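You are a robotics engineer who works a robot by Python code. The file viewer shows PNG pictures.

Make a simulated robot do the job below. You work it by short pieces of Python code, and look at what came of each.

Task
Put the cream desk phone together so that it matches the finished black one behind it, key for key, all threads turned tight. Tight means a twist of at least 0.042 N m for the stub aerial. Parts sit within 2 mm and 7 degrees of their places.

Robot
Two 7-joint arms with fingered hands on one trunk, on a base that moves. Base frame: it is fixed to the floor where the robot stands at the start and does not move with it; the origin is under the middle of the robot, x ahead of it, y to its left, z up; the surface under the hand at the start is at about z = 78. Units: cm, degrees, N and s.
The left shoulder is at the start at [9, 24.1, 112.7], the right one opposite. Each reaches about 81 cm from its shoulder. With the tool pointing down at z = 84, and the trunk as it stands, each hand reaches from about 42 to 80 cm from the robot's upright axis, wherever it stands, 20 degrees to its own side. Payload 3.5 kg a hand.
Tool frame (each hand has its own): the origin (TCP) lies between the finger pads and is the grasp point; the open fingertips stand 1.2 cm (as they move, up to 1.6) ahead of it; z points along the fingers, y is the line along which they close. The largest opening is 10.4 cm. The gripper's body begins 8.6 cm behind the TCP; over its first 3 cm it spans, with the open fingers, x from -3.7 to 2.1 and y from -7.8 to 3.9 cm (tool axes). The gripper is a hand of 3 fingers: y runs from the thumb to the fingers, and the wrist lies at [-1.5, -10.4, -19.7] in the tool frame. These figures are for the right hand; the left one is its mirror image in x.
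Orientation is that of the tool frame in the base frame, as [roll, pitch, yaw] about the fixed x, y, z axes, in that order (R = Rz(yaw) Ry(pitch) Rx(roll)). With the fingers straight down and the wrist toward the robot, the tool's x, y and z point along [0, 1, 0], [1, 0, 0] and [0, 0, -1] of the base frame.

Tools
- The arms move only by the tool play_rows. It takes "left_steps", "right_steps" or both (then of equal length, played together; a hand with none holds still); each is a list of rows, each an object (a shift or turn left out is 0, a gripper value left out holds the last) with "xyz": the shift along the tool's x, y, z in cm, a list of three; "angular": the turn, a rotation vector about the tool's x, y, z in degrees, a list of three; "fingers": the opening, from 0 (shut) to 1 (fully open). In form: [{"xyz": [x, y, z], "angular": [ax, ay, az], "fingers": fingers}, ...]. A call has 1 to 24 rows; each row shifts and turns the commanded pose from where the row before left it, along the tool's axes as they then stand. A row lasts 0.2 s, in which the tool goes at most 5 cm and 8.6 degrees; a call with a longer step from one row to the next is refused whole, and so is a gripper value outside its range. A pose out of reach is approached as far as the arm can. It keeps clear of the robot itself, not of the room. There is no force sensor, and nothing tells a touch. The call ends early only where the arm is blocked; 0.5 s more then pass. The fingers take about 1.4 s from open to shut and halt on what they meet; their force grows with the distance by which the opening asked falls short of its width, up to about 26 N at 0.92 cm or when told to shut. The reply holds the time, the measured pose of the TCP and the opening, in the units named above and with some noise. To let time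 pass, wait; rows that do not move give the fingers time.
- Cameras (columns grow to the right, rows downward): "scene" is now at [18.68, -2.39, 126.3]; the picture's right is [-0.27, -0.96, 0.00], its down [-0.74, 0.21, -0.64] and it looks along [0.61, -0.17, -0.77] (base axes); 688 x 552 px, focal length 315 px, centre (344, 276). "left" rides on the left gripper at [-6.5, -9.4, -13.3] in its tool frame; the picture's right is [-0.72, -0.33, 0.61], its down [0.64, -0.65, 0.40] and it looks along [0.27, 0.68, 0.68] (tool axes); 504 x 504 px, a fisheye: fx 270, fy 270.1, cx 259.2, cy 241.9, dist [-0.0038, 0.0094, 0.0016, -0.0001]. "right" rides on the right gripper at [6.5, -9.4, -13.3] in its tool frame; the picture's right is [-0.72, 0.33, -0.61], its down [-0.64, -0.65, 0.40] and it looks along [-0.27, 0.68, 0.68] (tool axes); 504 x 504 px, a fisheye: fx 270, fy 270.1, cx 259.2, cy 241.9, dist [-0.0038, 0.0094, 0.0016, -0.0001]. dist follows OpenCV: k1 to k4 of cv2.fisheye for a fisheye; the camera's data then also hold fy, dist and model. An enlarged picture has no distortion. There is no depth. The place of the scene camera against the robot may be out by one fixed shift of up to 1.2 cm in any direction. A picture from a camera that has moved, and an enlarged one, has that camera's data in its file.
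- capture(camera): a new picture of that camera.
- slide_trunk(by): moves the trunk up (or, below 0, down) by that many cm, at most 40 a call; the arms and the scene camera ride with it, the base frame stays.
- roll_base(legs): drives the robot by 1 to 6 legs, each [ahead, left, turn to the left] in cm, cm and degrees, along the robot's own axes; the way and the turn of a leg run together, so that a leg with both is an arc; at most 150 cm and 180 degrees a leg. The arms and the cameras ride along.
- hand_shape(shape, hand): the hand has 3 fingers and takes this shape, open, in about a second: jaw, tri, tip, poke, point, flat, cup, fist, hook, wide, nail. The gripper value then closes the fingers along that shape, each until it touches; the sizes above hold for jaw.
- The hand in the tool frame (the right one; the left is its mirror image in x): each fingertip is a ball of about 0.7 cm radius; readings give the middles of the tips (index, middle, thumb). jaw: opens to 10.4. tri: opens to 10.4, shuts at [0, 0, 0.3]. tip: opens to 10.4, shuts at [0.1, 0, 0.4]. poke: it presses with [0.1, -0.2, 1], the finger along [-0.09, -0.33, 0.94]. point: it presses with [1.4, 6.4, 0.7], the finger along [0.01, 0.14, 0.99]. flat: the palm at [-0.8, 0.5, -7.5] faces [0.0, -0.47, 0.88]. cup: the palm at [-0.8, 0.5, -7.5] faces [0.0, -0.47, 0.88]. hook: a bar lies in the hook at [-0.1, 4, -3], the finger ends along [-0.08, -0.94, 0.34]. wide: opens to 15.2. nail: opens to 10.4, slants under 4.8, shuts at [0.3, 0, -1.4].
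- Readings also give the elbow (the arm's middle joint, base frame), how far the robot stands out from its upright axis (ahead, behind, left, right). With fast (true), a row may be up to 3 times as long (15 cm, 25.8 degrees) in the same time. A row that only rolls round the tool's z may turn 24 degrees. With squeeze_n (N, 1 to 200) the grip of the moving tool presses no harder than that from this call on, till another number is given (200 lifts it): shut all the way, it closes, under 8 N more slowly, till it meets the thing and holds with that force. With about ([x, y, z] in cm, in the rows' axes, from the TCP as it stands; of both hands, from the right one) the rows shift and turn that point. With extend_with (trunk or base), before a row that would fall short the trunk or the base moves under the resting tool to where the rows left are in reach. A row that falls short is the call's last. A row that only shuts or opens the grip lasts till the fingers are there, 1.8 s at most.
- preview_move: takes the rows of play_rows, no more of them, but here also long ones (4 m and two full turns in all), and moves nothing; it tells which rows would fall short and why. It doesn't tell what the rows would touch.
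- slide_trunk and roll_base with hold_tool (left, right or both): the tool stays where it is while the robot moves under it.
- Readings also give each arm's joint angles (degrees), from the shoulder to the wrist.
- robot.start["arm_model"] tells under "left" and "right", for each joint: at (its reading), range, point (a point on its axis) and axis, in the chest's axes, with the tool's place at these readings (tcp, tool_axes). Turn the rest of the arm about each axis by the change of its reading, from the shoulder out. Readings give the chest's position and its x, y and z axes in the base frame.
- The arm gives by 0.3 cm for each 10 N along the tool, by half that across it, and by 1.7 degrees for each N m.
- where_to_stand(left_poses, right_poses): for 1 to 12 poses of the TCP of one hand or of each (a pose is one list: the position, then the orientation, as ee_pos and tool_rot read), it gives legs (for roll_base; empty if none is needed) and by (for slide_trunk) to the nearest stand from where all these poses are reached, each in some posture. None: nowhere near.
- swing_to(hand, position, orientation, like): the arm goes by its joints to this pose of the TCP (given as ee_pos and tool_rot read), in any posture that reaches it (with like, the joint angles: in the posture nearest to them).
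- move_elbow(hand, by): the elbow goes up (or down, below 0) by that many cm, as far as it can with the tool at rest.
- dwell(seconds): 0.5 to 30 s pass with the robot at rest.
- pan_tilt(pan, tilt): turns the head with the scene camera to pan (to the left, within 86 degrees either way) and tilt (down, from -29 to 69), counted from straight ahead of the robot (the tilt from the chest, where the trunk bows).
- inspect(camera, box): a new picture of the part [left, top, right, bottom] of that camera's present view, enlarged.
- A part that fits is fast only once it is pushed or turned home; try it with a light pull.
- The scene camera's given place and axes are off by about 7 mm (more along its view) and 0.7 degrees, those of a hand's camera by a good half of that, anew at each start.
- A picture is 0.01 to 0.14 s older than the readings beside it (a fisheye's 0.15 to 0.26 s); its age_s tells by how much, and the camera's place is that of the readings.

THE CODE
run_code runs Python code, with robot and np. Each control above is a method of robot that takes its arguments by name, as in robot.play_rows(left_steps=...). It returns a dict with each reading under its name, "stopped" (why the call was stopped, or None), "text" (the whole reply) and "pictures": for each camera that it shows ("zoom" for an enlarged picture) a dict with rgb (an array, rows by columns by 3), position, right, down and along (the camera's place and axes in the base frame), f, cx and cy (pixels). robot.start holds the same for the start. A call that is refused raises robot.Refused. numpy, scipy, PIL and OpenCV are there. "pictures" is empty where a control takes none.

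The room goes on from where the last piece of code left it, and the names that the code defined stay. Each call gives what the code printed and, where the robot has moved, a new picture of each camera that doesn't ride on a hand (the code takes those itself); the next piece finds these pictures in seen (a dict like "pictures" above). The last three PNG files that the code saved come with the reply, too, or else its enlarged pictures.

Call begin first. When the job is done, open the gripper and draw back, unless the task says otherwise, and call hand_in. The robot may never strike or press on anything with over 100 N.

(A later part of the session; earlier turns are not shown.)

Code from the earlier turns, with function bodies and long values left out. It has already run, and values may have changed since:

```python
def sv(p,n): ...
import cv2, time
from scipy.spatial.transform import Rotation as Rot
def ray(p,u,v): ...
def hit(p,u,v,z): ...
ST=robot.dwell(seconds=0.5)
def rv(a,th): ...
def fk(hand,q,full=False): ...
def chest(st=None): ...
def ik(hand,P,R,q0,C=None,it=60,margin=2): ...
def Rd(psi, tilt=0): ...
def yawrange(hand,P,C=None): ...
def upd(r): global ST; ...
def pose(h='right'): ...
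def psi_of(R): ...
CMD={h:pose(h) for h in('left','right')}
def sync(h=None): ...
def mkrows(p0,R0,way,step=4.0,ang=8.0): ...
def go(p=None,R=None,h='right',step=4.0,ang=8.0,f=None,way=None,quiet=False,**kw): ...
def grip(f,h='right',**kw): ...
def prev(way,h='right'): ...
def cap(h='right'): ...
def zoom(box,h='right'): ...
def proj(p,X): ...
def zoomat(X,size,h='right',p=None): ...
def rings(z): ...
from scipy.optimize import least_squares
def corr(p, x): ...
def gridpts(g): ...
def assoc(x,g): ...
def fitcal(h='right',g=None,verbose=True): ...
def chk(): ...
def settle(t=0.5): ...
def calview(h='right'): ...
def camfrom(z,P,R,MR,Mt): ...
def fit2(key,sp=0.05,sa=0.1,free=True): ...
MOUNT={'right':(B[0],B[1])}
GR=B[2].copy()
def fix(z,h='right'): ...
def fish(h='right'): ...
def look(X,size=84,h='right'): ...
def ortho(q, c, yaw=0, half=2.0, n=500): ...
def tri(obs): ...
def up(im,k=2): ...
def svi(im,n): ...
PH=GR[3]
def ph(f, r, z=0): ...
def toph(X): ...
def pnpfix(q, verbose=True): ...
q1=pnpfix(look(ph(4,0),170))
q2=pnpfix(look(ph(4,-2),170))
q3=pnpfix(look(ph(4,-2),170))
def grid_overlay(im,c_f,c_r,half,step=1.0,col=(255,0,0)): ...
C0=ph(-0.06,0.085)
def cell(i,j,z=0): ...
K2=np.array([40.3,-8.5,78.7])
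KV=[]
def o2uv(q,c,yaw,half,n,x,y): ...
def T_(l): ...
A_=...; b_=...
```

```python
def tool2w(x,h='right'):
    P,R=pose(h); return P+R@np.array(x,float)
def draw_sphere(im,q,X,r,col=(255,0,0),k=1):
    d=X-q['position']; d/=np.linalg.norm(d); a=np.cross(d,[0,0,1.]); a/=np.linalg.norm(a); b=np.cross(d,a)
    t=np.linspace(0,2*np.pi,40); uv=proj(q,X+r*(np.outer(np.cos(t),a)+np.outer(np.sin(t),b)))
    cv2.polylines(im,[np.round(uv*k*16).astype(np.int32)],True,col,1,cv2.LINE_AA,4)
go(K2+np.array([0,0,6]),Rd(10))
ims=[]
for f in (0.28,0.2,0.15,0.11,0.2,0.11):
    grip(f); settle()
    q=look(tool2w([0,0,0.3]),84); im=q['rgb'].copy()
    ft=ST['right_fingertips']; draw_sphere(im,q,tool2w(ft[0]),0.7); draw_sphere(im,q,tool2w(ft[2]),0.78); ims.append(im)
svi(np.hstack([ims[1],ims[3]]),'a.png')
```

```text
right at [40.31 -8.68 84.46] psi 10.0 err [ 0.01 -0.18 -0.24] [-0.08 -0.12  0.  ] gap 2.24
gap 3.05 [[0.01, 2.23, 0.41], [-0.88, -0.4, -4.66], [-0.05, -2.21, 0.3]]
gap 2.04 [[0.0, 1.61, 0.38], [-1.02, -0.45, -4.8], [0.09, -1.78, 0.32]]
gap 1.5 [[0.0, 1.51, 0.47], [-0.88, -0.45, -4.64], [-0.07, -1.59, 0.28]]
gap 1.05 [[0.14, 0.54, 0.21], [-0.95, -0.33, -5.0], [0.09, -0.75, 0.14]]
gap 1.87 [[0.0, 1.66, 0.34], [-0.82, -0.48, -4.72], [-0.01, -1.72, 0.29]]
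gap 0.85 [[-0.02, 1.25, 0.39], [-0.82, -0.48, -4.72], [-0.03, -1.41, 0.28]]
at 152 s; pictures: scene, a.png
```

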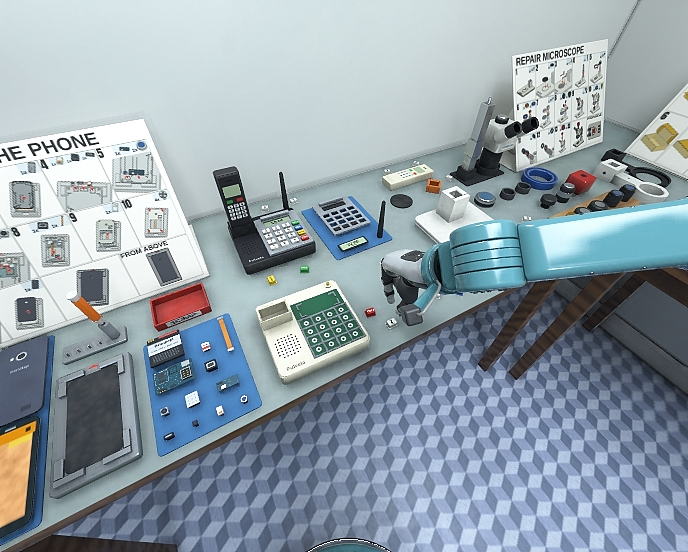

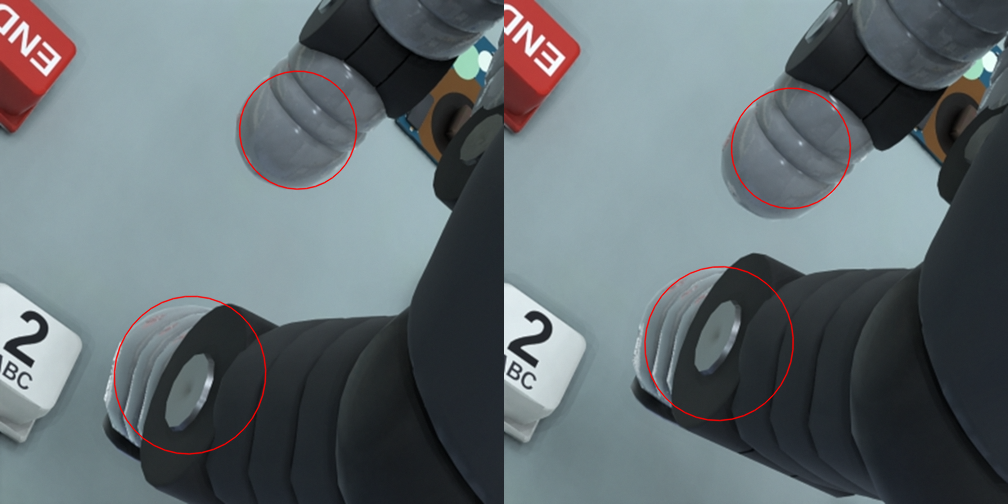

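```python
MOUNT['right']=(MOUNT['right'][0],MOUNT['right'][1]-np.array([0,0,0.15])); GR[2]+=0.15; C0[2]+=0.15; ZT=77.98
for q in KV: q['position']=q['position']+[0,0,0.15]
from scipy.ndimage import map_coordinates, gaussian_filter
from scipy.optimize import minimize
def frame(yaw):
    a=np.radians(yaw); return np.array([[np.cos(a),np.sin(a),0],[np.sin(a),-np.cos(a),0],[0,0,1.]]).T   # columns: ahead, right, up
def keyedges(camk,n=14):
    # points and outward normals, key frame (ahead,right,up); camk = camera in key frame
    P=[];N=[];W=[]
    for (a,b,zf,zn,m,wf,wn) in [(0.58,0.775,0.98,0.98,0.2,1.0,0.5),(0.745,0.945,0.11,0.02,0.08,0.7,0.8)]:
        for ax,s in [(0,1),(0,-1),(1,1),(1,-1)]:
            d,l=((a,b) if ax==0 else (b,a)); near=camk[ax]*s>d
            for t in np.linspace(-(l-m),l-m,n):
                p=np.zeros(3); p[ax]=s*d; p[1-ax]=t; p[2]=zn if near else zf
                if p[2]<0.5:
                    v=camk-p; ts=np.linspace(0,1,12)*(1.0-p[2])/v[2]; Q=p+ts[:,None]*v
                    if ((np.abs(Q[:,0])<0.64)&(np.abs(Q[:,1])<0.84)).any(): continue
                nn=np.zeros(3); nn[ax]=s; P.append(p); N.append(nn); W.append(wn if near else wf)
    return np.array(P),np.array(N),np.array(W)
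def sampler(q,sig):
    im=np.log(q['rgb'].astype(np.float32)+20); im=cv2.GaussianBlur(im,(0,0),max(sig,0.5))
    def S(X):
        uv=proj(q,X).astype(np.float32); out=cv2.remap(im,uv[:,0][None],uv[:,1][None],cv2.INTER_LINEAR,borderMode=cv2.BORDER_REPLICATE)[0]; return out
    return S
def pxcm(q,X): return q['f']/((np.array(X)-q['position'])@q['along'])
def fitedges(q,c,yaw,edgefn,rng=0.5,yr=12,mask=None,levels=(0.08,0.04,0.02)):
    c=np.array(c,float); P,N,W=edgefn(frame(yaw).T@(q['position']-c)); k=pxcm(q,c)
    def score(v,S,d):
        F=frame(v[2]); X=np.array([v[0],v[1],c[2]])+P@F.T; Nn=N@F.T
        g=np.linalg.norm(S(X+Nn*d)-S(X-Nn*d),axis=1); w=W if mask is None else W*mask(proj(q,X))
        return (np.sqrt(np.minimum(g,0.8))*w).sum()/W.sum()
    S=sampler(q,levels[0]*k*0.6); cand=[]
    xs=np.arange(-rng,rng+1e-6,0.1)
    for y_ in np.arange(-yr,yr+1e-6,6):
        for dx in xs:
            for dy in xs:
                v=np.array([c[0]+dx,c[1]+dy,yaw+y_]); cand.append((score(v,S,levels[0]),v))
    cand.sort(key=lambda t:-t[0]); best=[]
    Ss=[sampler(q,l*k*0.6) for l in levels]
    for _,v in cand[:6]:
        for l,S in zip(levels,Ss):
            s=minimize(lambda v:-score(v,S,l),v,method='Nelder-Mead',options=dict(initial_simplex=v+np.vstack([np.zeros(3),np.diag([l,l,l*40])]),xatol=0.003,fatol=1e-4,maxfev=150)); v=s.x
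        best.append((-s.fun,v))
    best.sort(key=lambda t:-t[0]); sc,v=best[0]
    return np.array([v[0],v[1],c[2]]),v[2],sc
def overlay(q,c,yaw,edgefn,half=1.6,n=320,ztop=1.0):
    F=frame(yaw); P,N,W=edgefn(F.T@(q['position']-c)); im=q['rgb'].copy()
    for u,v in proj(q,c+P@F.T): cv2.circle(im,(int(round(u*16)),int(round(v*16))),14,(255,0,255),-1,cv2.LINE_AA,4)
    q2=dict(q); q2['rgb']=im
    return ortho(q2,c+np.array([0,0,ztop]),yaw,half,n)
ims=[]; t0=time.time()
for q in KV:
    c_,y_,sc=fitedges(q,[40.2,-8.4,ZT],14,keyedges); print(np.round(c_,3).tolist(),round(y_,1),round(sc,2)); ims.append(overlay(q,c_,y_,keyedges,n=280))
print(time.time()-t0)
svi(np.vstack([np.hstack(ims[:4]),np.hstack(ims[4:])]),'a.png')
```

```text
[40.356, -8.539, 77.98] 11.5 0.72
[40.326, -8.572, 77.98] 10.9 0.62
[40.276, -8.562, 77.98] 11.1 0.7
[40.265, -8.529, 77.98] 11.3 0.64
[40.284, -8.632, 77.98] 11.2 0.71
[40.248, -8.621, 77.98] 10.9 0.62
[40.261, -8.475, 77.98] 11.0 0.69
[40.33, -8.648, 77.98] 11.3 0.73
7.551412105560303
at 152 s; pictures: a.png
```

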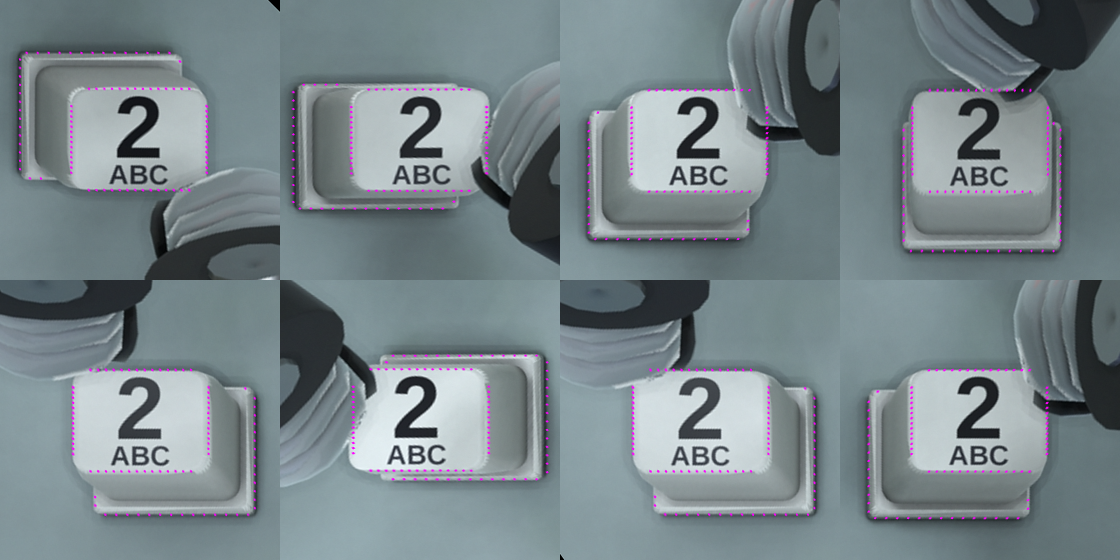

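```python
def wrap(a): return (a+180)%360-180
def gom(P=None,R=None,h='right',**kw):
    # move so that the measured pose becomes P,R
    Pm,Rm=pose(h); Pc,Rc=CMD[h]
    kw.setdefault('quiet',True)
    return go(Pc if P is None else Pc+np.array(P)-Pm, Rc if R is None else R@Rm.T@Rc,h=h,**kw)
def rel(d,h='right',**kw):
    kw.setdefault('quiet',True)
    return go(CMD[h][0]+np.array(d,float),None,h=h,**kw)
def seekey(c,yaw,rng=0.5,yr=12,size=60,h='right'):
    c=np.array([c[0],c[1],ZT]); q=look(c+[0,0,0.6],size,h)
    c_,y_,sc=fitedges(q,c,yaw,keyedges,rng,yr); return c_,y_,sc,q
K,Y=np.array([40.29,-8.57,ZT]),11.1
ZG=ZT+1.27
R=Rd(Y); go(K+[0,0,3.3],R,f=0.24); settle()
K,Y,sc,q=seekey(K,Y,0.3,6); i1=overlay(q,K,Y,keyedges); print(K,Y,sc)
gom([K[0],K[1],ZG]+Rd(Y)@[0,0.04,0],Rd(Y),step=0.8); settle()
K,Y,sc,q=seekey(K,Y,0.2,0); print(K,Y,sc); P,R=pose(); print('key in tool',R.T@(K+[0,0,1]-P),P,ST['right_fingertips'])
svi(np.hstack([up(i1,504/320),q['rgb']]),'a.png')
s=look(K+[0,0,1],92,'scene'); sv(s,'b.png')
```

```text
right at [40.31 -8.63 81.2 ] psi 10.9 err [ 0.02 -0.06 -0.08] [ 0.02 -0.1  -0.2 ] gap 2.14
[40.41 -8.58 77.98] 11.021281707244658 0.6944206260648889
[40.31 -8.6  77.98] 10.482580546221964 0.6911268210500705
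key in tool [ 0.02 -0.05  0.31] [40.36 -8.61 79.29] [[0.14, 2.04, 0.45], [-0.82, -0.48, -4.72], [-0.01, -1.97, 0.29]]
at 155 s; pictures: scene, a.png, b.png
```

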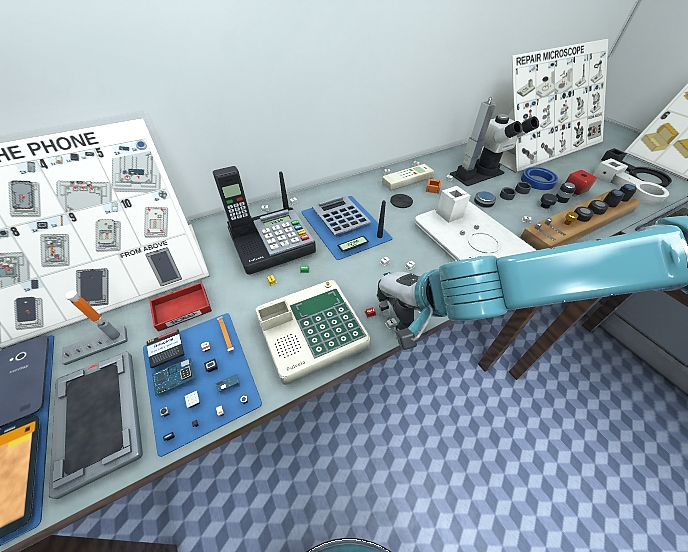

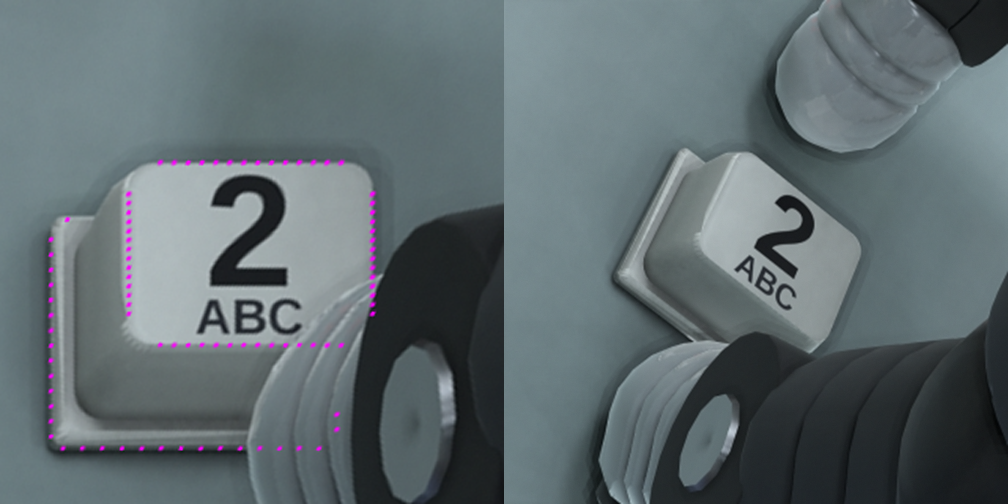

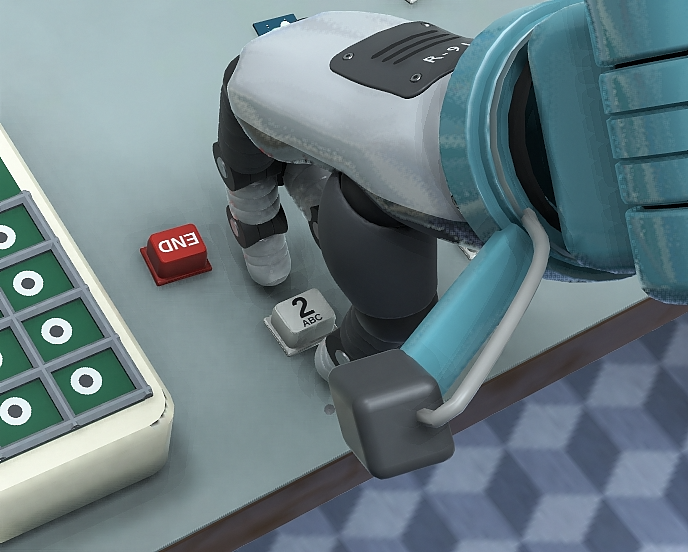

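```python
grip(0,squeeze_n=4); settle()
qa=look(tool2w([0,0,0.6]),60); K,Y,sc=fitedges(qa,K,Y,keyedges,0.2,6); P,R=pose(); print(K,Y,sc,'key in tool',R.T@(K+[0,0,1]-P),ST['right_fingertips'],ST['right_finger_gap'])
rel([0,0,2],step=0.7); settle()
qb=look(tool2w([0,0,0.6]),60); print(ST['right_fingertips'],ST['right_finger_gap'])
svi(np.hstack([qa['rgb'],qb['rgb']]),'a.png')
```

```text
gap 0.62 [[0.1, 1.01, 0.4], [-0.88, -0.3, -5.15], [-0.01, -1.22, 0.25]]
[40.34 -8.58 77.98] 13.36228322842507 0.4667782591473788 key in tool [ 0.03 -0.02  0.34] [[0.1, 1.01, 0.4], [-0.96, -0.25, -5.4], [-0.01, -1.22, 0.25]] 0.62
[[0.1, 1.01, 0.4], [-0.96, -0.25, -5.4], [-0.01, -1.22, 0.25]] 0.61
at 158 s; pictures: scene, a.png
```

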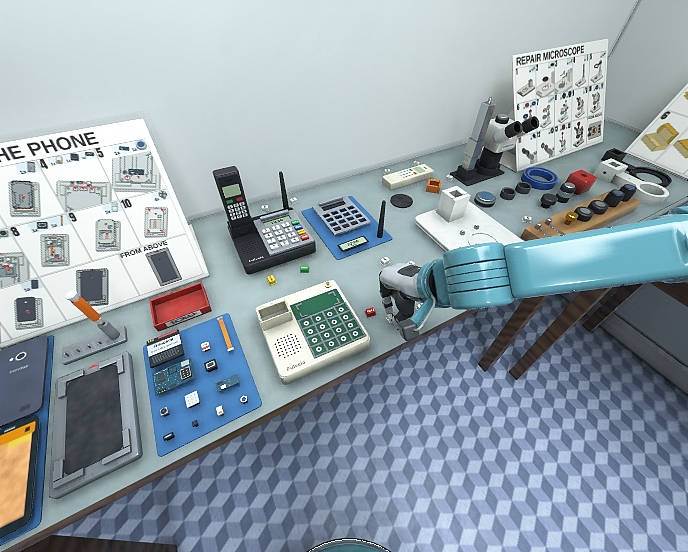

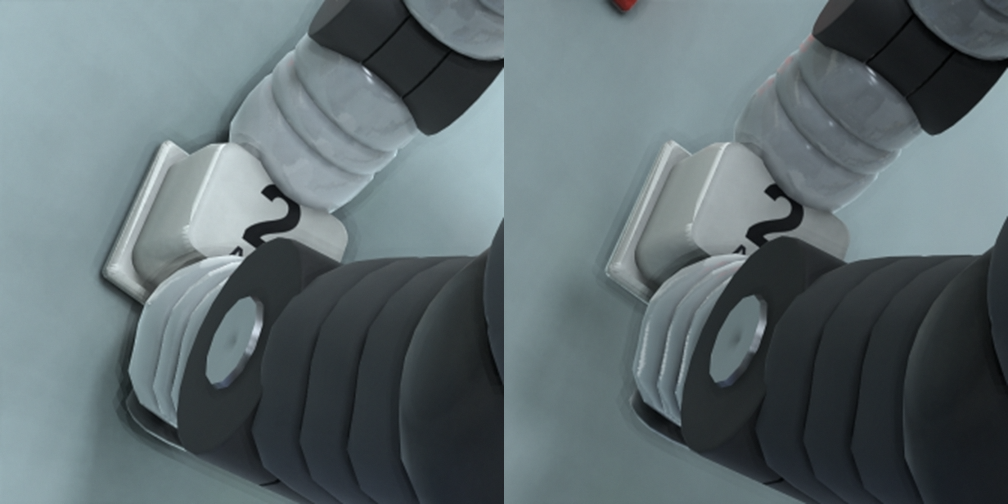

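```python
def toolview(q):
    # the same picture with the camera given in a frame fixed to the tool: ahead = tool y, left = tool x, up = -tool z
    Rw=Rd(0); t=camfrom(q,np.zeros(3),Rw,*MOUNT['right']); return t
def handmask(t,ft):
    m=np.ones(t['rgb'].shape[:2],np.uint8); Rw=Rd(0)
    i_=Rw@np.array(ft[0]); th=Rw@np.array(ft[2])
    def ball(X,r):
        u,v=proj(t,X)[0]; cv2.circle(m,(int(u),int(v)),int(r*pxcm(t,X)),0,-1)
    for s in np.linspace(0.25,3,10): ball(i_+s*np.array([0.42,0,0.9]),0.70)
    ball(th,0.85)
    for s in np.linspace(0.5,2.0,8): ball(th+s*np.array([-0.42,-0.05,0.9]),0.95)
    for s in np.linspace(2,5,8): ball(th+s*np.array([-0.40,-0.1,0.9]),1.1)
    return m
def fit6(t,c,yaw,edgefn,m,prior=(0.2,0.2,0.03,8,4,4),cz=0.5):
    P,N,W=edgefn(frame(yaw).T@(t['position']-c)); k=pxcm(t,c); H,Wd=m.shape
    def place(v):
        F=Rot.from_rotvec(np.radians([v[4],v[5],0])).as_matrix()@frame(yaw+v[3])
        return c+v[:3]+[0,0,cz]+(P-[0,0,cz])@F.T,N@F.T
    uv=proj(t,place(np.zeros(6))[0]).round().astype(int); ok=m[np.clip(uv[:,1],0,H-1),np.clip(uv[:,0],0,Wd-1)]>0
    P,N,W=P[ok],N[ok],W[ok]; pr=np.array(prior,float)
    def score(v,S,d):
        X,Nn=place(v); g=np.linalg.norm(S(X+Nn*d)-S(X-Nn*d),axis=1)
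        return (np.sqrt(np.minimum(g,0.8))*W).sum()/W.sum()-0.01*np.sum((v/pr)**2)
    Ss=[(l,sampler(t,l*k*0.6)) for l in (0.06,0.035,0.02)]; best=None
    for dx,dy,dyaw in [(0,0,0),(.1,0,0),(-.1,0,0),(0,.1,0),(0,-.1,0),(0,0,5),(0,0,-5)]:
        v=np.array([dx,dy,0,dyaw,0,0.])
        for l,S in Ss:
            s=minimize(lambda v:-score(v,S,l),v,method='Nelder-Mead',options=dict(initial_simplex=v+np.vstack([np.zeros(6),np.diag([l,l,l/3,l*40,l*40,l*40])]),xatol=0.005,fatol=1e-4,maxfev=300)); v=s.x
        if best is None or s.fun<best[0]: best=(s.fun,v)
    v=best[1]; im=t['rgb'].copy(); im[m==0]=(im[m==0]*0.75).astype(np.uint8)
    for u_,v_ in proj(t,place(v)[0]): cv2.circle(im,(int(round(u_*16)),int(round(v_*16))),16,(255,0,255),-1,cv2.LINE_AA,4)
    F=Rot.from_rotvec(np.radians([v[4],v[5],0])).as_matrix()@frame(yaw+v[3])
    return c+v[:3]+[0,0,cz]-F@[0,0,cz],yaw+v[3],v[4:],-best[0],im
keyedges30=lambda ck:keyedges(ck,30)
t=toolview(qb); m=handmask(t,ST['right_fingertips'])
out=fit6(t,np.array([-0.03,0.03,-1.31]),0,keyedges30,m); print(out[:4]); svi(out[4],'a.png')
s=look(tool2w([0,0,0.6]),92,'scene'); svi(up(s['rgb'][176:376,244:444],2.5),'b.png')
```

```text
(array([-0.04,  0.05, -1.31]), np.float64(1.4366319195043264), array([-2.04, -0.57]), np.float64(0.5458640884289787))
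at 158 s; pictures: a.png, b.png
```

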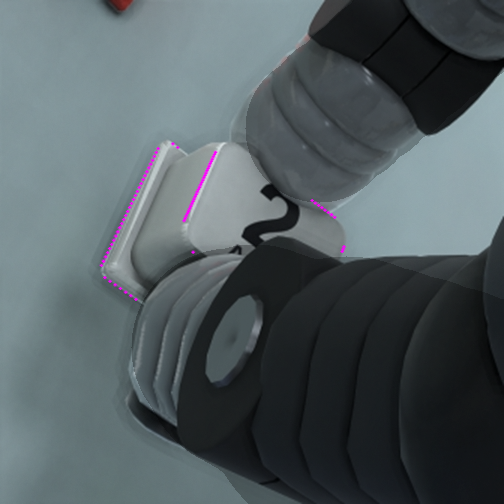

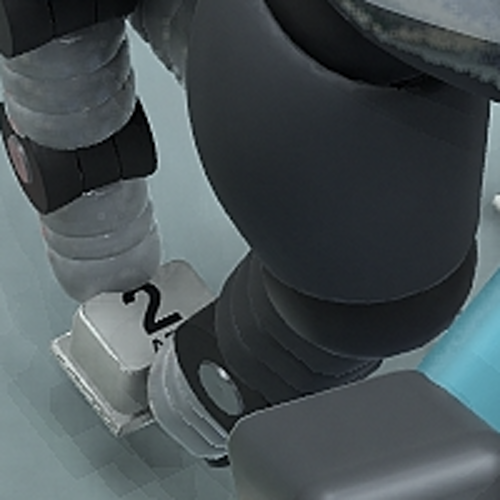

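```python
HK=dict(c=out[0],yaw=out[1])   # held part: bottom centre in tool-fixed (ahead,left,up) frame, yaw against tool heading
def toolfor(X,yaw,hk):
    psi=yaw-hk['yaw']; return np.array(X)-Rot.from_euler('z',psi,degrees=True).as_matrix()@hk['c'],Rd(psi)
def heldat(tp,hk):
    P,R=tp; return P+R@Rd(0).T@hk['c'], psi_of(R)+hk['yaw']
def servo(X,yaw,hk,n=3,tol=0.035,size=170,ctr=None):
    for i in range(n):
        settle(); q=pnpfix(look(ph(0,0) if ctr is None else ctr,size),False)
        Pt,Rt=toolfor(X,yaw,hk); Pm,Rm=q['tp']; Xh,yh=heldat(q['tp'],hk); e=np.array(X)-Xh
        w=np.degrees(Rot.from_matrix(Rt@Rm.T).as_rotvec())
        print('servo err',e,w)
        if np.abs(e[:2]).max()<tol and abs(e[2])<0.1 and np.abs(w).max()<0.7: break
        if i<n-1: Pc,Rc=CMD['right']; go(Pc+Pt-Pm,Rt@Rm.T@Rc,quiet=True)
    return q,e
Pt,Rt=toolfor(cell(0,1,0.55),PH,HK)
go(way=[(np.r_[CMD['right'][0][:2],86],CMD['right'][1]),(np.r_[Pt[:2],86],Rt),(Pt,Rt)],step=3)
q,e=servo(cell(0,1,0.55),PH,HK)
sv(q,'a.png'); sv(look(tool2w([0,0,1.0]),60),'b.png')
```

```text
right at [43.32  4.3  82.7 ] psi 8.8 err [ 0.08 -0.1  -0.19] [-0.02 -0.51 -0.31] gap 0.61
servo err [-0.01  0.12  0.18] [-0.07  0.45  0.21]
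servo err [-0.05 -0.08 -0.04] [-0.18 -0.14  0.21]
servo err [ 0.    0.04 -0.04] [ 0.36 -0.37 -0.26]
at 163 s; pictures: scene, a.png, b.png
```

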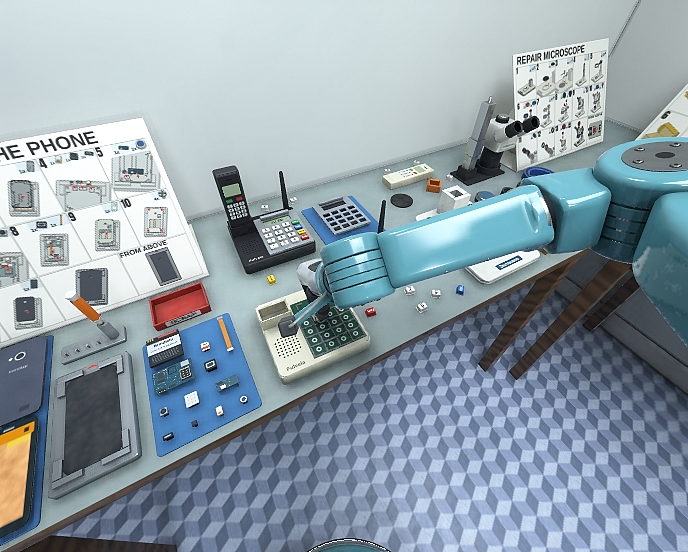

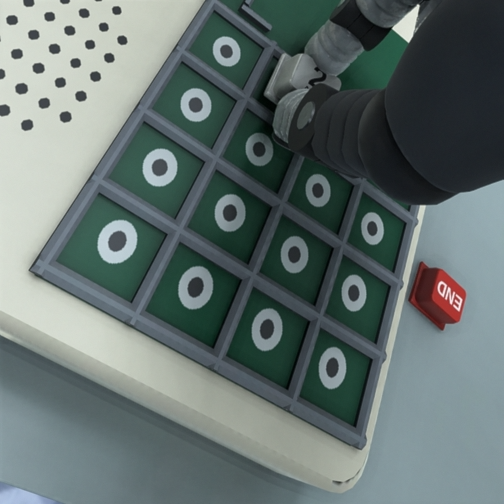

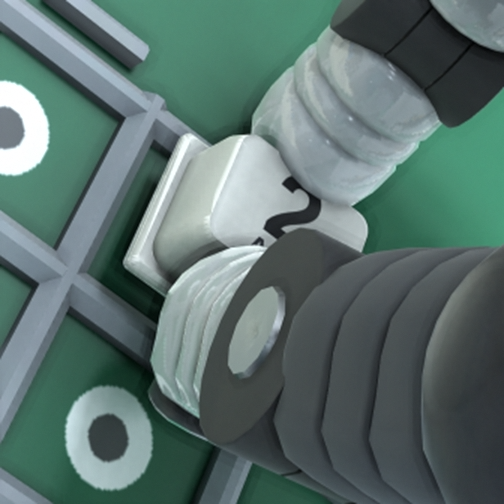

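```python
rel([0,0,-0.5],step=0.17); settle()
q=pnpfix(look(ph(0,0),170)); print(toph(heldat(q['tp'],HK)[0])-toph(cell(0,1)),ST['right_fingertips'])
a=look(tool2w([0,0,1.0]),60)
grip(0.2); settle()
b=look(tool2w([0,0,1.0]),60)
rel([0,0,2.5],step=0.8); settle()
q=pnpfix(look(ph(0,0),170))
c_=look(cell(0,1,0.5),60); c_=camfrom(c_,*q['tp'],*MOUNT['right'])
K,Y,sc=fitedges(c_,cell(0,1),PH,keyedges,0.2,6); print(toph(K)-toph(cell(0,1)),Y-PH,sc)
svi(np.hstack([a['rgb'],b['rgb'],c_['rgb']]),'a.png')
```

```text
pnp n 8 [ 0.01 -0.02 -0.06 -0.07 -0.08 -0.05]
[0.03 0.04 0.06] [[0.1, 1.01, 0.4], [-0.96, -0.25, -5.4], [-0.01, -1.22, 0.25]]
gap 2.04 [[-0.07, 1.65, 0.41], [-0.89, -0.36, -4.78], [-0.01, -1.8, 0.32]]
pnp n 10 [ 0.02  0.09 -0.06 -0.06  0.02 -0.07]
[0.06 0.05 0.  ] 0.4722912373095962 0.6081696748621481
at 168 s; pictures: scene, a.png
```

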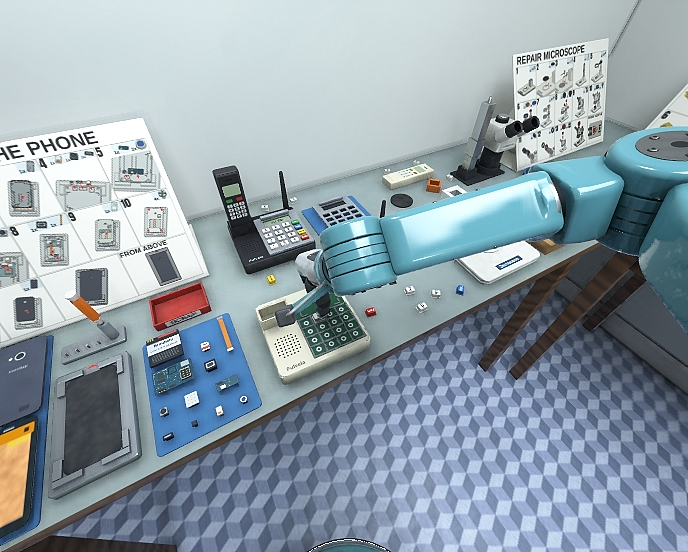

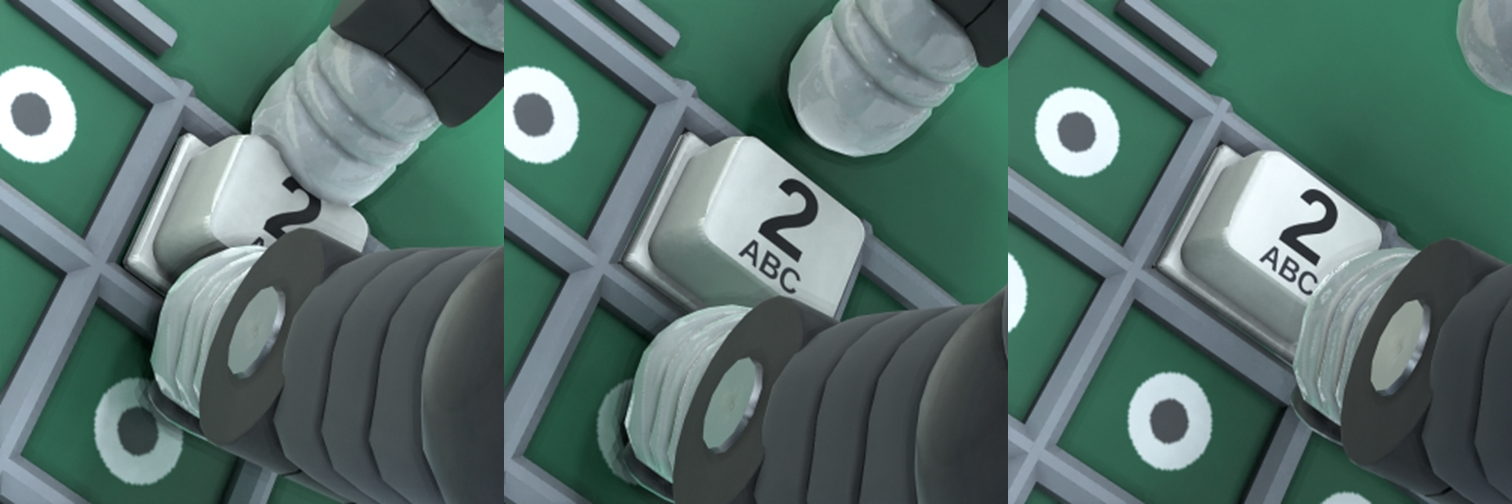

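```python
def holes(z):
    g=cv2.GaussianBlur(z['rgb'].astype(np.float32).mean(2),(0,0),0.7)
    bg=cv2.morphologyEx(g,cv2.MORPH_CLOSE,np.ones((31,31),np.uint8))
    m=((g<0.6*bg)&(bg>120)).astype(np.uint8); n,lab,st,ce=cv2.connectedComponentsWithStats(m); out=[]
    for i in range(1,n):
        x,y,w,h_,a=st[i]
        if 12<a<500 and a>0.55*w*h_ and x>1 and y>1 and x+w<g.shape[1]-1 and y+h_<g.shape[0]-1: out.append(ce[i])
    return np.array(out).reshape(-1,2)
HV=[]
for f_,r_,z_,psi in [(3,-3,7,10),(0,-5,7,-30),(-2,-4,7,-80),(5,-8,8,60)]:
    go(ph(f_,r_,z_),Rd(psi),quiet=True,way=[(np.r_[CMD['right'][0][:2],ph(0,0,z_)[2]],CMD['right'][1]),(ph(f_,r_,z_),Rd(psi))]); settle()
    q=pnpfix(look(ph(0,0),170)); hq=camfrom(look(ph(-0.3,-8.3),130),*q['tp'],*MOUNT['right']); HV.append((hq,holes(hq)))
H0=np.array([hit(HV[0][0],u,v,C0[2]-0.03) for u,v in HV[0][1]]); H0=np.array([x for x in H0 if -3<toph(x)[0]<3 and -11.5<toph(x)[1]<-5.5])
HOLES=[];es=[]
for x in H0:
    ob=[]
    for hq,u in HV:
        d=np.linalg.norm(u-proj(hq,x),axis=1)
        if d.min()<0.2*pxcm(hq,x): ob.append((hq,*u[d.argmin()]))
    if len(ob)>=3: X,e=tri(ob); HOLES.append(X); es.append(max(e))
HOLES=np.array(HOLES); print(len(H0),len(HOLES),np.mean(es),(HOLES[:,2]-C0[2]).mean(),HOLES[:,2].std())
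go(way=[(ph(3,0,10),Rd(10)),([54,-18,92],Rd(10))]); settle()
q=look([47,-15,78.5],200)
def wgrid(im,c,half,step=2):
    return grid_overlay(im,c[0],-c[1],half,step)
svi(wgrid(ortho(q,[47,-15,79],0,12,900),[47,-15],12),'a.png')
```

```text
pnp n 13 [ 0.11 -0.03 -0.01 -0.1   0.07  0.11]
pnp n 7 [-0.02 -0.04 -0.01 -0.01 -0.09 -0.01]
pnp n 15 [-0.12 -0.05  0.04 -0.13 -0.11 -0.05]
pnp n 15 [-0.01  0.07  0.01  0.07  0.01  0.07]
45 45 0.010400000000000001 -0.007676960184750214 0.00397953228895273
right at [ 54.01 -18.12  91.68] psi 9.7 err [ 0.01 -0.12 -0.32] [ 0.27 -0.36 -0.3 ] gap 2.08
at 184 s; pictures: scene, a.png
```

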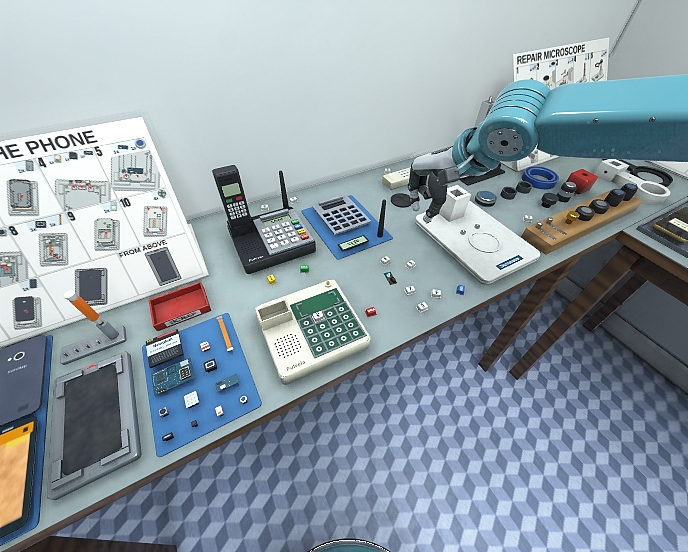

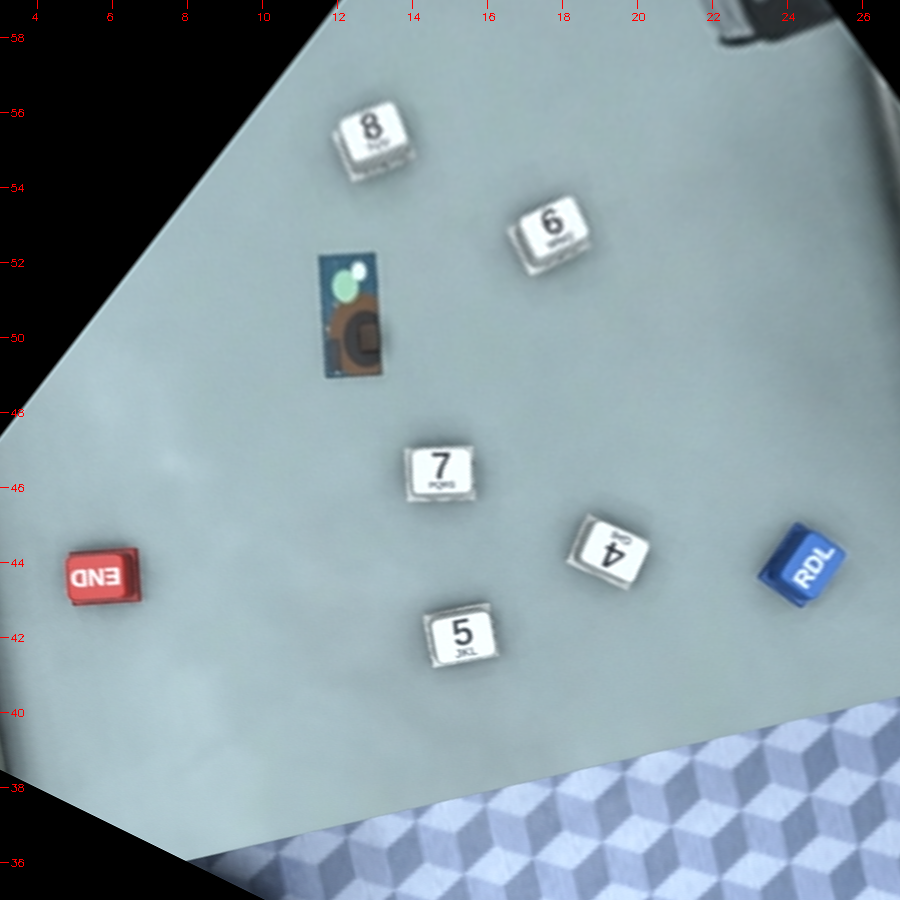

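```python
def phonepose(verbose=False,h='right'):
    # tool pose against the phone, from rings and speaker holes
    obs=[]; tp=pose(h); G=gridpts(GR)
    for ctr,size,det,Xs in [(ph(0,0),170,rings,G),(ph(-0.3,-8.3),130,holes,HOLES)]:
        try: q=look(ctr,size,h)
        except robot.Refused as ex: continue
        u=det(q)
        if len(u)==0: continue
        P=np.array([hit(q,a,b,Xs[0][2]) for a,b in u]); D=P[:,None]-Xs[None]; d=np.linalg.norm(D,axis=2); ok=d.min(1)<(0.7 if det is rings else 0.3)
        if ok.sum()==0: continue
        id_=d.argmin(1); off=np.median((P-Xs[id_])[ok],axis=0); ok&=np.linalg.norm(P-Xs[id_]-off,axis=1)<0.06
        if ok.sum()>=(1 if det is rings else 8): obs.append((q,Xs[id_[ok]],u[ok],0.15 if det is rings else 0.3))
    def mk(e): return tp[0]+e[:3],Rot.from_rotvec(np.radians(e[3:])).as_matrix()@tp[1]
    def res(e):
        return np.concatenate([(proj(camfrom(q,*mk(e),*MOUNT[h]),X)-u).ravel()/(s*q['f']/560) for q,X,u,s in obs]+[e/np.r_[.07,.07,.07,.12,.12,.12]])
    s=least_squares(res,np.zeros(6))
    if verbose: print('pnp',[len(o[1]) for o in obs],s.x)
    return mk(s.x)
def servo(X,yaw,hk,n=4,tol=0.04,ztol=0.1):
    for i in range(n):
        settle(); tp=phonepose()
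        Pt,Rt=toolfor(X,yaw,hk); Pm,Rm=tp; Xh,yh=heldat(tp,hk); e=np.array(X)-Xh
        w=np.degrees(Rot.from_matrix(Rt@Rm.T).as_rotvec())
        if np.abs(e[:2]).max()<tol and abs(e[2])<ztol and np.abs(w).max()<0.7: break
        if i<n-1:
            Pc,Rc=CMD['right']; g=1.0 if i==0 else 0.75
            if np.abs(w).max()<0.5: go(Pc+g*e,Rc,quiet=True)
            else: go(Pc+g*(Pt-Pm),Rot.from_rotvec(np.radians(w)*g).as_matrix()@Rc,quiet=True)
    print('servo',i,'err',e,w)
    return tp,e
PSI=[10.0]
def cur_psi(): 
    p=psi_of(CMD['right'][1]); PSI[0]=PSI[0]+wrap(p-PSI[0]); return PSI[0]
def travel(P,psi,zs=87,step=3.5,f=None):
    # up, across with the turn (psi is not wrapped), down
    p0,R0=CMD['right']; a0=cur_psi(); zs=max(zs,P[2]); way=[]
    if p0[2]<zs: way.append((np.r_[p0[:2],zs],R0))
    s=np.r_[p0[:2],max(zs,p0[2])]; e=np.r_[P[:2],zs]; n=max(1,int(np.ceil(abs(psi-a0)/60)))
    for i in range(1,n+1): way.append((s+(e-s)*i/n,Rd(a0+(psi-a0)*i/n)))
    if zs>P[2]: way.append((np.array(P,float),Rd(psi)))
    ok=go(way=way,step=step,f=f,quiet=True); PSI[0]=psi
    if not ok: raise RuntimeError('travel stopped')
def pick(xy,yaw,rel_psi=0,zg=1.27,zs=87,f=None,rng=0.5,pre=None):
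    # rel_psi: tool heading minus key heading (0, 90, -90, 180)
    global HK
    f=f or (0.22 if rel_psi%180==0 else 0.26)
    K=np.array([xy[0],xy[1],ZT]); travel(K+[0,0,3.6],yaw+rel_psi,zs,f=f); settle()
    K,Y,sc,q=seekey(K,yaw,rng,12); i1=overlay(q,K,Y,keyedges,n=300); print('key',K,round(Y,1),round(sc,2))
    if sc<0.5: svi(i1,'a.png'); raise RuntimeError('poor fit')
    R=Rd(Y+rel_psi); gom(np.r_[K[:2],ZT+zg+0.3]+R@[0,0.06,0],R,step=0.8); settle()
    K,Y,sc,q=seekey(K,Y,0.2,0); R=Rd(Y+rel_psi)
    gom(np.r_[K[:2],ZT+zg]+R@[-0.02,0.06,0],pose()[1],step=0.8); settle()
    K,Y,sc,q=seekey(K,Y,0.1,0); P,R=pose(); kt=Rd(0)@R.T@(K-P); print('key in tool',kt,round(sc,2))
    grip(0,squeeze_n=4); settle(); P2,_=pose(); kt[2]=(kt[2]+ZT-P2[2])/2
    rel([0,0,2],step=0.7); settle()
    t=toolview(look(tool2w([0,0,0.6]),60)); m=handmask(t,ST['right_fingertips'])
    out=fit6(t,np.array([-0.05,kt[1],kt[2]]),-rel_psi,keyedges30,m); print('in hand',out[0],round(out[1],1),out[2],round(out[3],2),'gap',ST['right_finger_gap'])
    HK=dict(c=out[0],yaw=out[1],img=np.hstack([i1,cv2.resize(out[4][60:400,50:390],(300,300),interpolation=cv2.INTER_AREA)]))
    return HK['img']
def checkkey(i,j,tp=None):
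    tp=tp or phonepose(); c_=camfrom(look(cell(i,j,0.5),50),*tp,*MOUNT['right'])
    K,Y,sc=fitedges(c_,cell(i,j),PH,keyedges,0.2,6); print('placed',toph(K)-toph(cell(i,j)),round(Y-PH,1),round(sc,2))
    return cv2.resize(c_['rgb'],(300,300),interpolation=cv2.INTER_AREA)
def place(i,j,psi=None,zrel=0.07,fo=None,zs=87):
    X=cell(i,j,zrel+0.5); Pt,Rt=toolfor(X,PH,HK); ps=psi_of(Rt); ref=psi if psi is not None else 10
    ps=ref+wrap(ps-ref); assert abs(ps-ref)<100
    travel(Pt,ps,zs); tp,e=servo(X,PH,HK)
    if np.abs(e[:2]).max()>0.09: raise RuntimeError('servo')
    rel([e[0]*0.5,e[1]*0.5,-0.5+e[2]],step=0.17); settle()
    tp=phonepose(); print('at release',toph(heldat(tp,HK)[0])-toph(cell(i,j)))
    a=cv2.resize(look(tool2w([0,0,1.0]),50)['rgb'],(300,300),interpolation=cv2.INTER_AREA)
    grip(fo or (0.17 if abs(wrap(2*HK['yaw']))<90 else 0.21)); settle()
    rel([0,0,2.0],step=0.7); R=CMD['right'][1]; rel(R@[-1.5,1.5,-1.5]); settle()
    return np.hstack([a,checkkey(i,j)])
PSI[0]=10
i1=pick([55.45,-12.95],20,0); svi(i1,'a.png')
i2=place(2,1); svi(np.hstack([i1,i2]),'a.png')
```

```text
key [ 55.69 -13.08  77.98] 21.3 0.62
key in tool [-0.04 -0.03 -1.2 ] 0.69
gap 1.04 [[0.08, 1.33, 0.35], [-0.9, -0.26, -4.72], [0.05, -1.36, 0.32]]
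in hand [-0.01 -0.04 -1.19] 2.0 [-2.33 -0.73] 0.56 gap 0.94
servo 1 err [ 0.03 -0.    0.02] [-0.07 -0.07  0.05]
at release [ 0.   -0.01  0.03]
gap 1.81 [[-0.03, 1.76, 0.39], [-0.87, -0.25, -5.43], [-0.01, -1.48, 0.29]]
right at [39.58  3.76 84.09] psi 8.5 err [ 0.2  -0.04 -0.25] [ 0.1   0.01 -0.05] gap 1.67
placed [-0.03 -0.    0.  ] 0.2 0.74
at 202 s; pictures: scene, a.png
```

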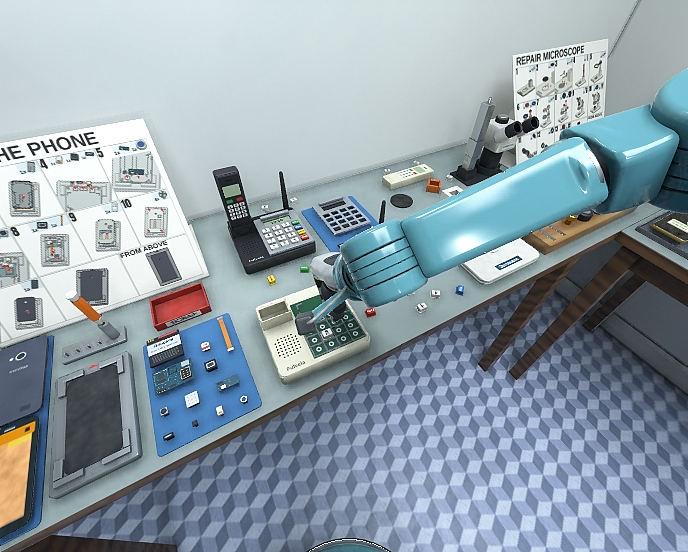

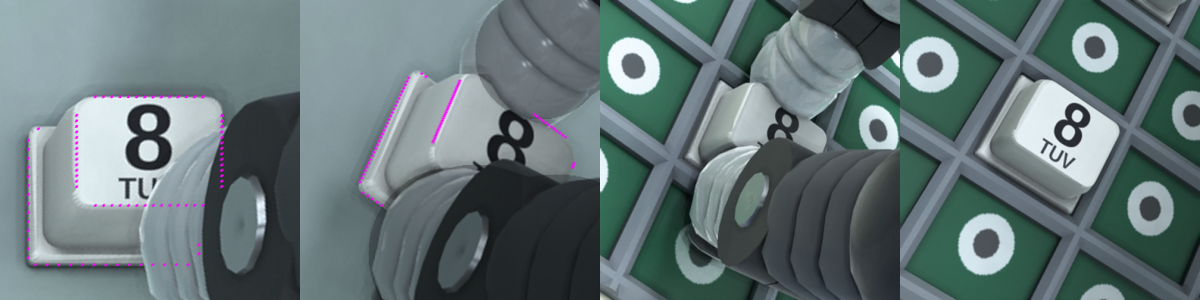

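```python
i1=pick([46.5,-14.85],0,0)
i2=place(2,0); svi(np.hstack([i1,i2]),'a.png')
travel(np.array([55,3,90.]),10); settle()
q=look([58,8,78.5],170)
svi(wgrid(ortho(q,[58,8,79],0,8,640),[58,8],8),'b.png')
```

```text
key [ 46.56 -14.79  77.98] 1.8 0.67
key in tool [-0.02 -0.02 -1.38] 0.71
gap 0.41 [[-0.04, 1.21, 0.43], [-0.9, -0.29, -4.76], [0.01, -1.29, 0.41]]
in hand [-0.01  0.02 -1.37] 1.9 [0.35 3.07] 0.55 gap 0.51
right at [38.97  6.13 83.09] psi 8.7 err [-0.06  0.21  0.24] [ 0.16 -0.38  0.08] gap 0.03
right at [38.97  6.07 82.93] psi 8.7 err [-0.13  0.24  0.18] [ 0.16 -0.38  0.08] gap 0.03
servo 3 err [ 0.05 -0.05 -0.06] [-0.23  0.35 -0.08]
right at [38.94  6.15 82.47] psi 8.7 err [-0.18  0.35  0.28] [ 0.16 -0.38  0.08] gap 0.03
at release [-0.08  0.02  0.19]
gap 1.81 [[0.02, 2.05, 0.51], [-0.82, -0.42, -4.71], [-0.06, -1.62, 0.32]]
placed [-0.18 -0.11  0.  ] -0.0 0.59
at 225 s; pictures: scene, a.png, b.png
```

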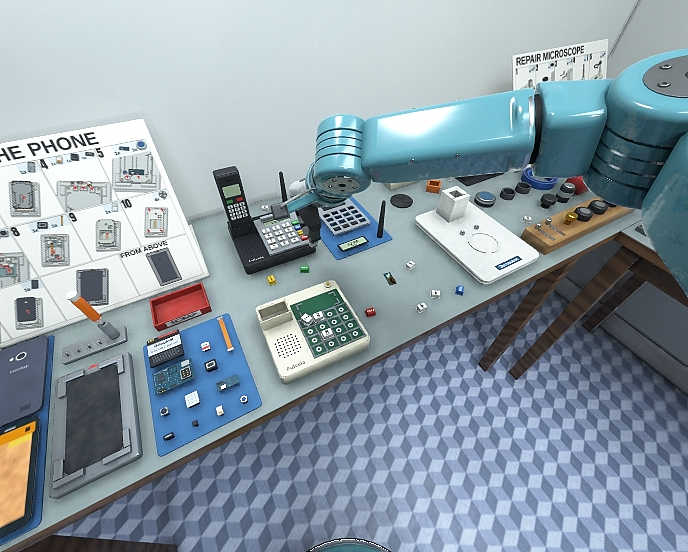

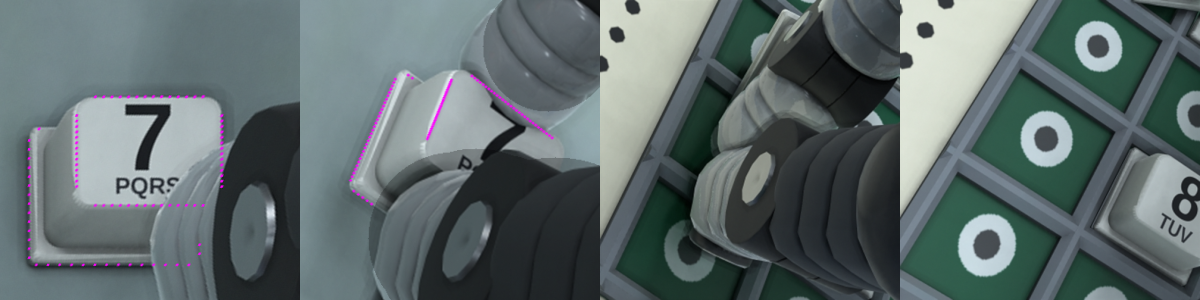

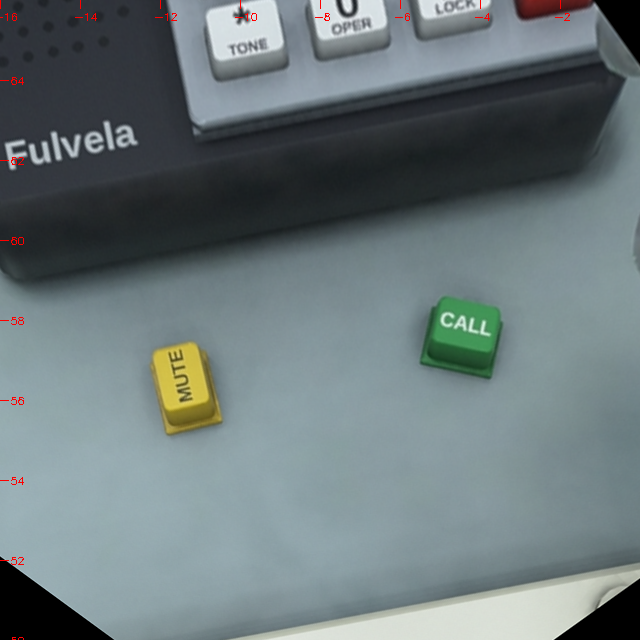

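```python
travel(ph(5,0,7),10); settle(); tp=phonepose(True)
qa=camfrom(look(cell(0,0,0.5),90),*tp,*MOUNT['right'])
travel(ph(2,-6.5,7),100); settle(); tp=phonepose(True)
qb=camfrom(look(cell(0,0,0.5),90),*tp,*MOUNT['right'])
svi(np.hstack([qa['rgb'],qb['rgb']]),'a.png')
```

```text
pnp [12, 45] [0.02 0.04 0.01 0.   0.08 0.01]
pnp [13, 45] [ 0.01  0.02  0.09 -0.04  0.11  0.02]
at 230 s; pictures: scene, a.png
```

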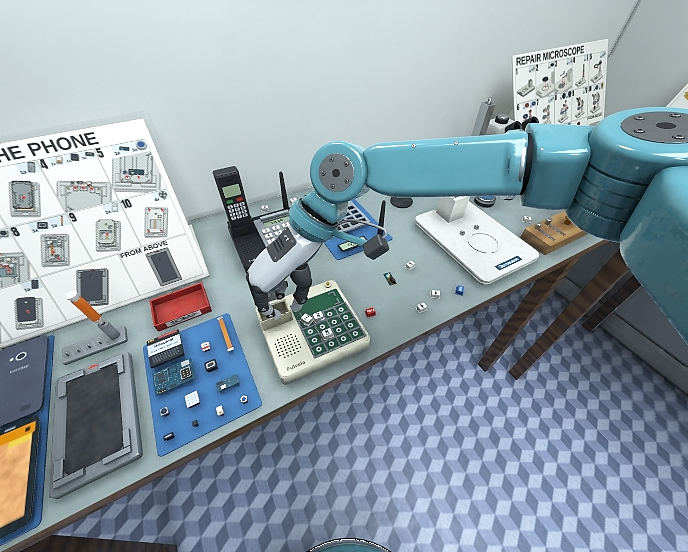

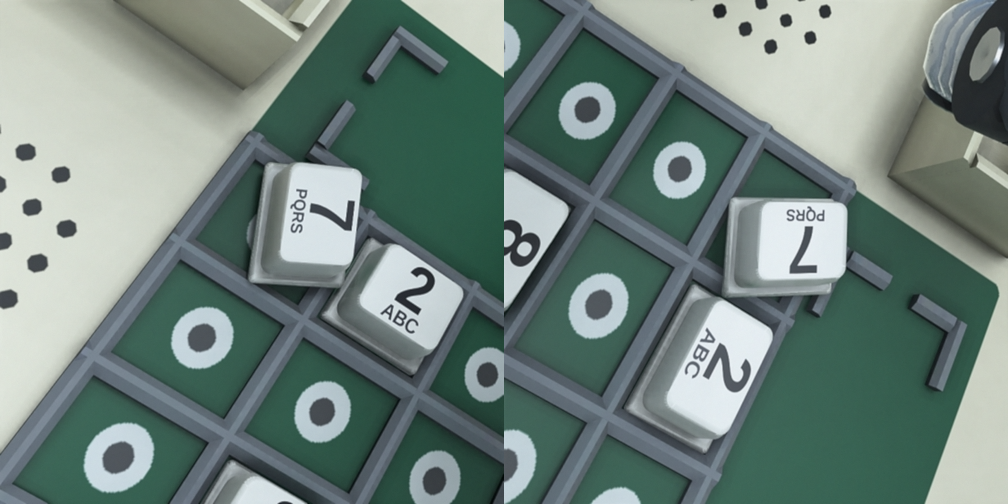

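```python
X,e=tri([(qa,357,204),(qb,815-504,273)]); print(toph(X),e)
X2,e=tri([(qa,250,281),(qb,730-504,198)]); print(toph(X2),e)
X3,e=tri([(qa,335,286),(qb,724-504,295)]); print(toph(X3),e)
ims=[]
for q in (qa,qb):
    K,Y,sc=fitedges(q,cell(0,0,0.27)+ph(0.3,0.3)-C0,PH-60,keyedges,0.5,12); print(toph(K),Y-PH,sc); ims.append(overlay(q,K,Y,keyedges))
svi(np.hstack(ims),'a.png')
```

```text
[ 3.47 -2.84  1.37] [0.008, 0.008]
[ 1.92 -3.39  0.36] [0.005, 0.005]
[ 2.65 -2.15  0.21] [0.034, 0.034]
[ 3.09 -3.2   0.27] -62.32727474795749 0.843556434767587
[ 3.11 -3.2   0.27] -62.14973858233084 0.7901644020755396
at 230 s; pictures: a.png
```

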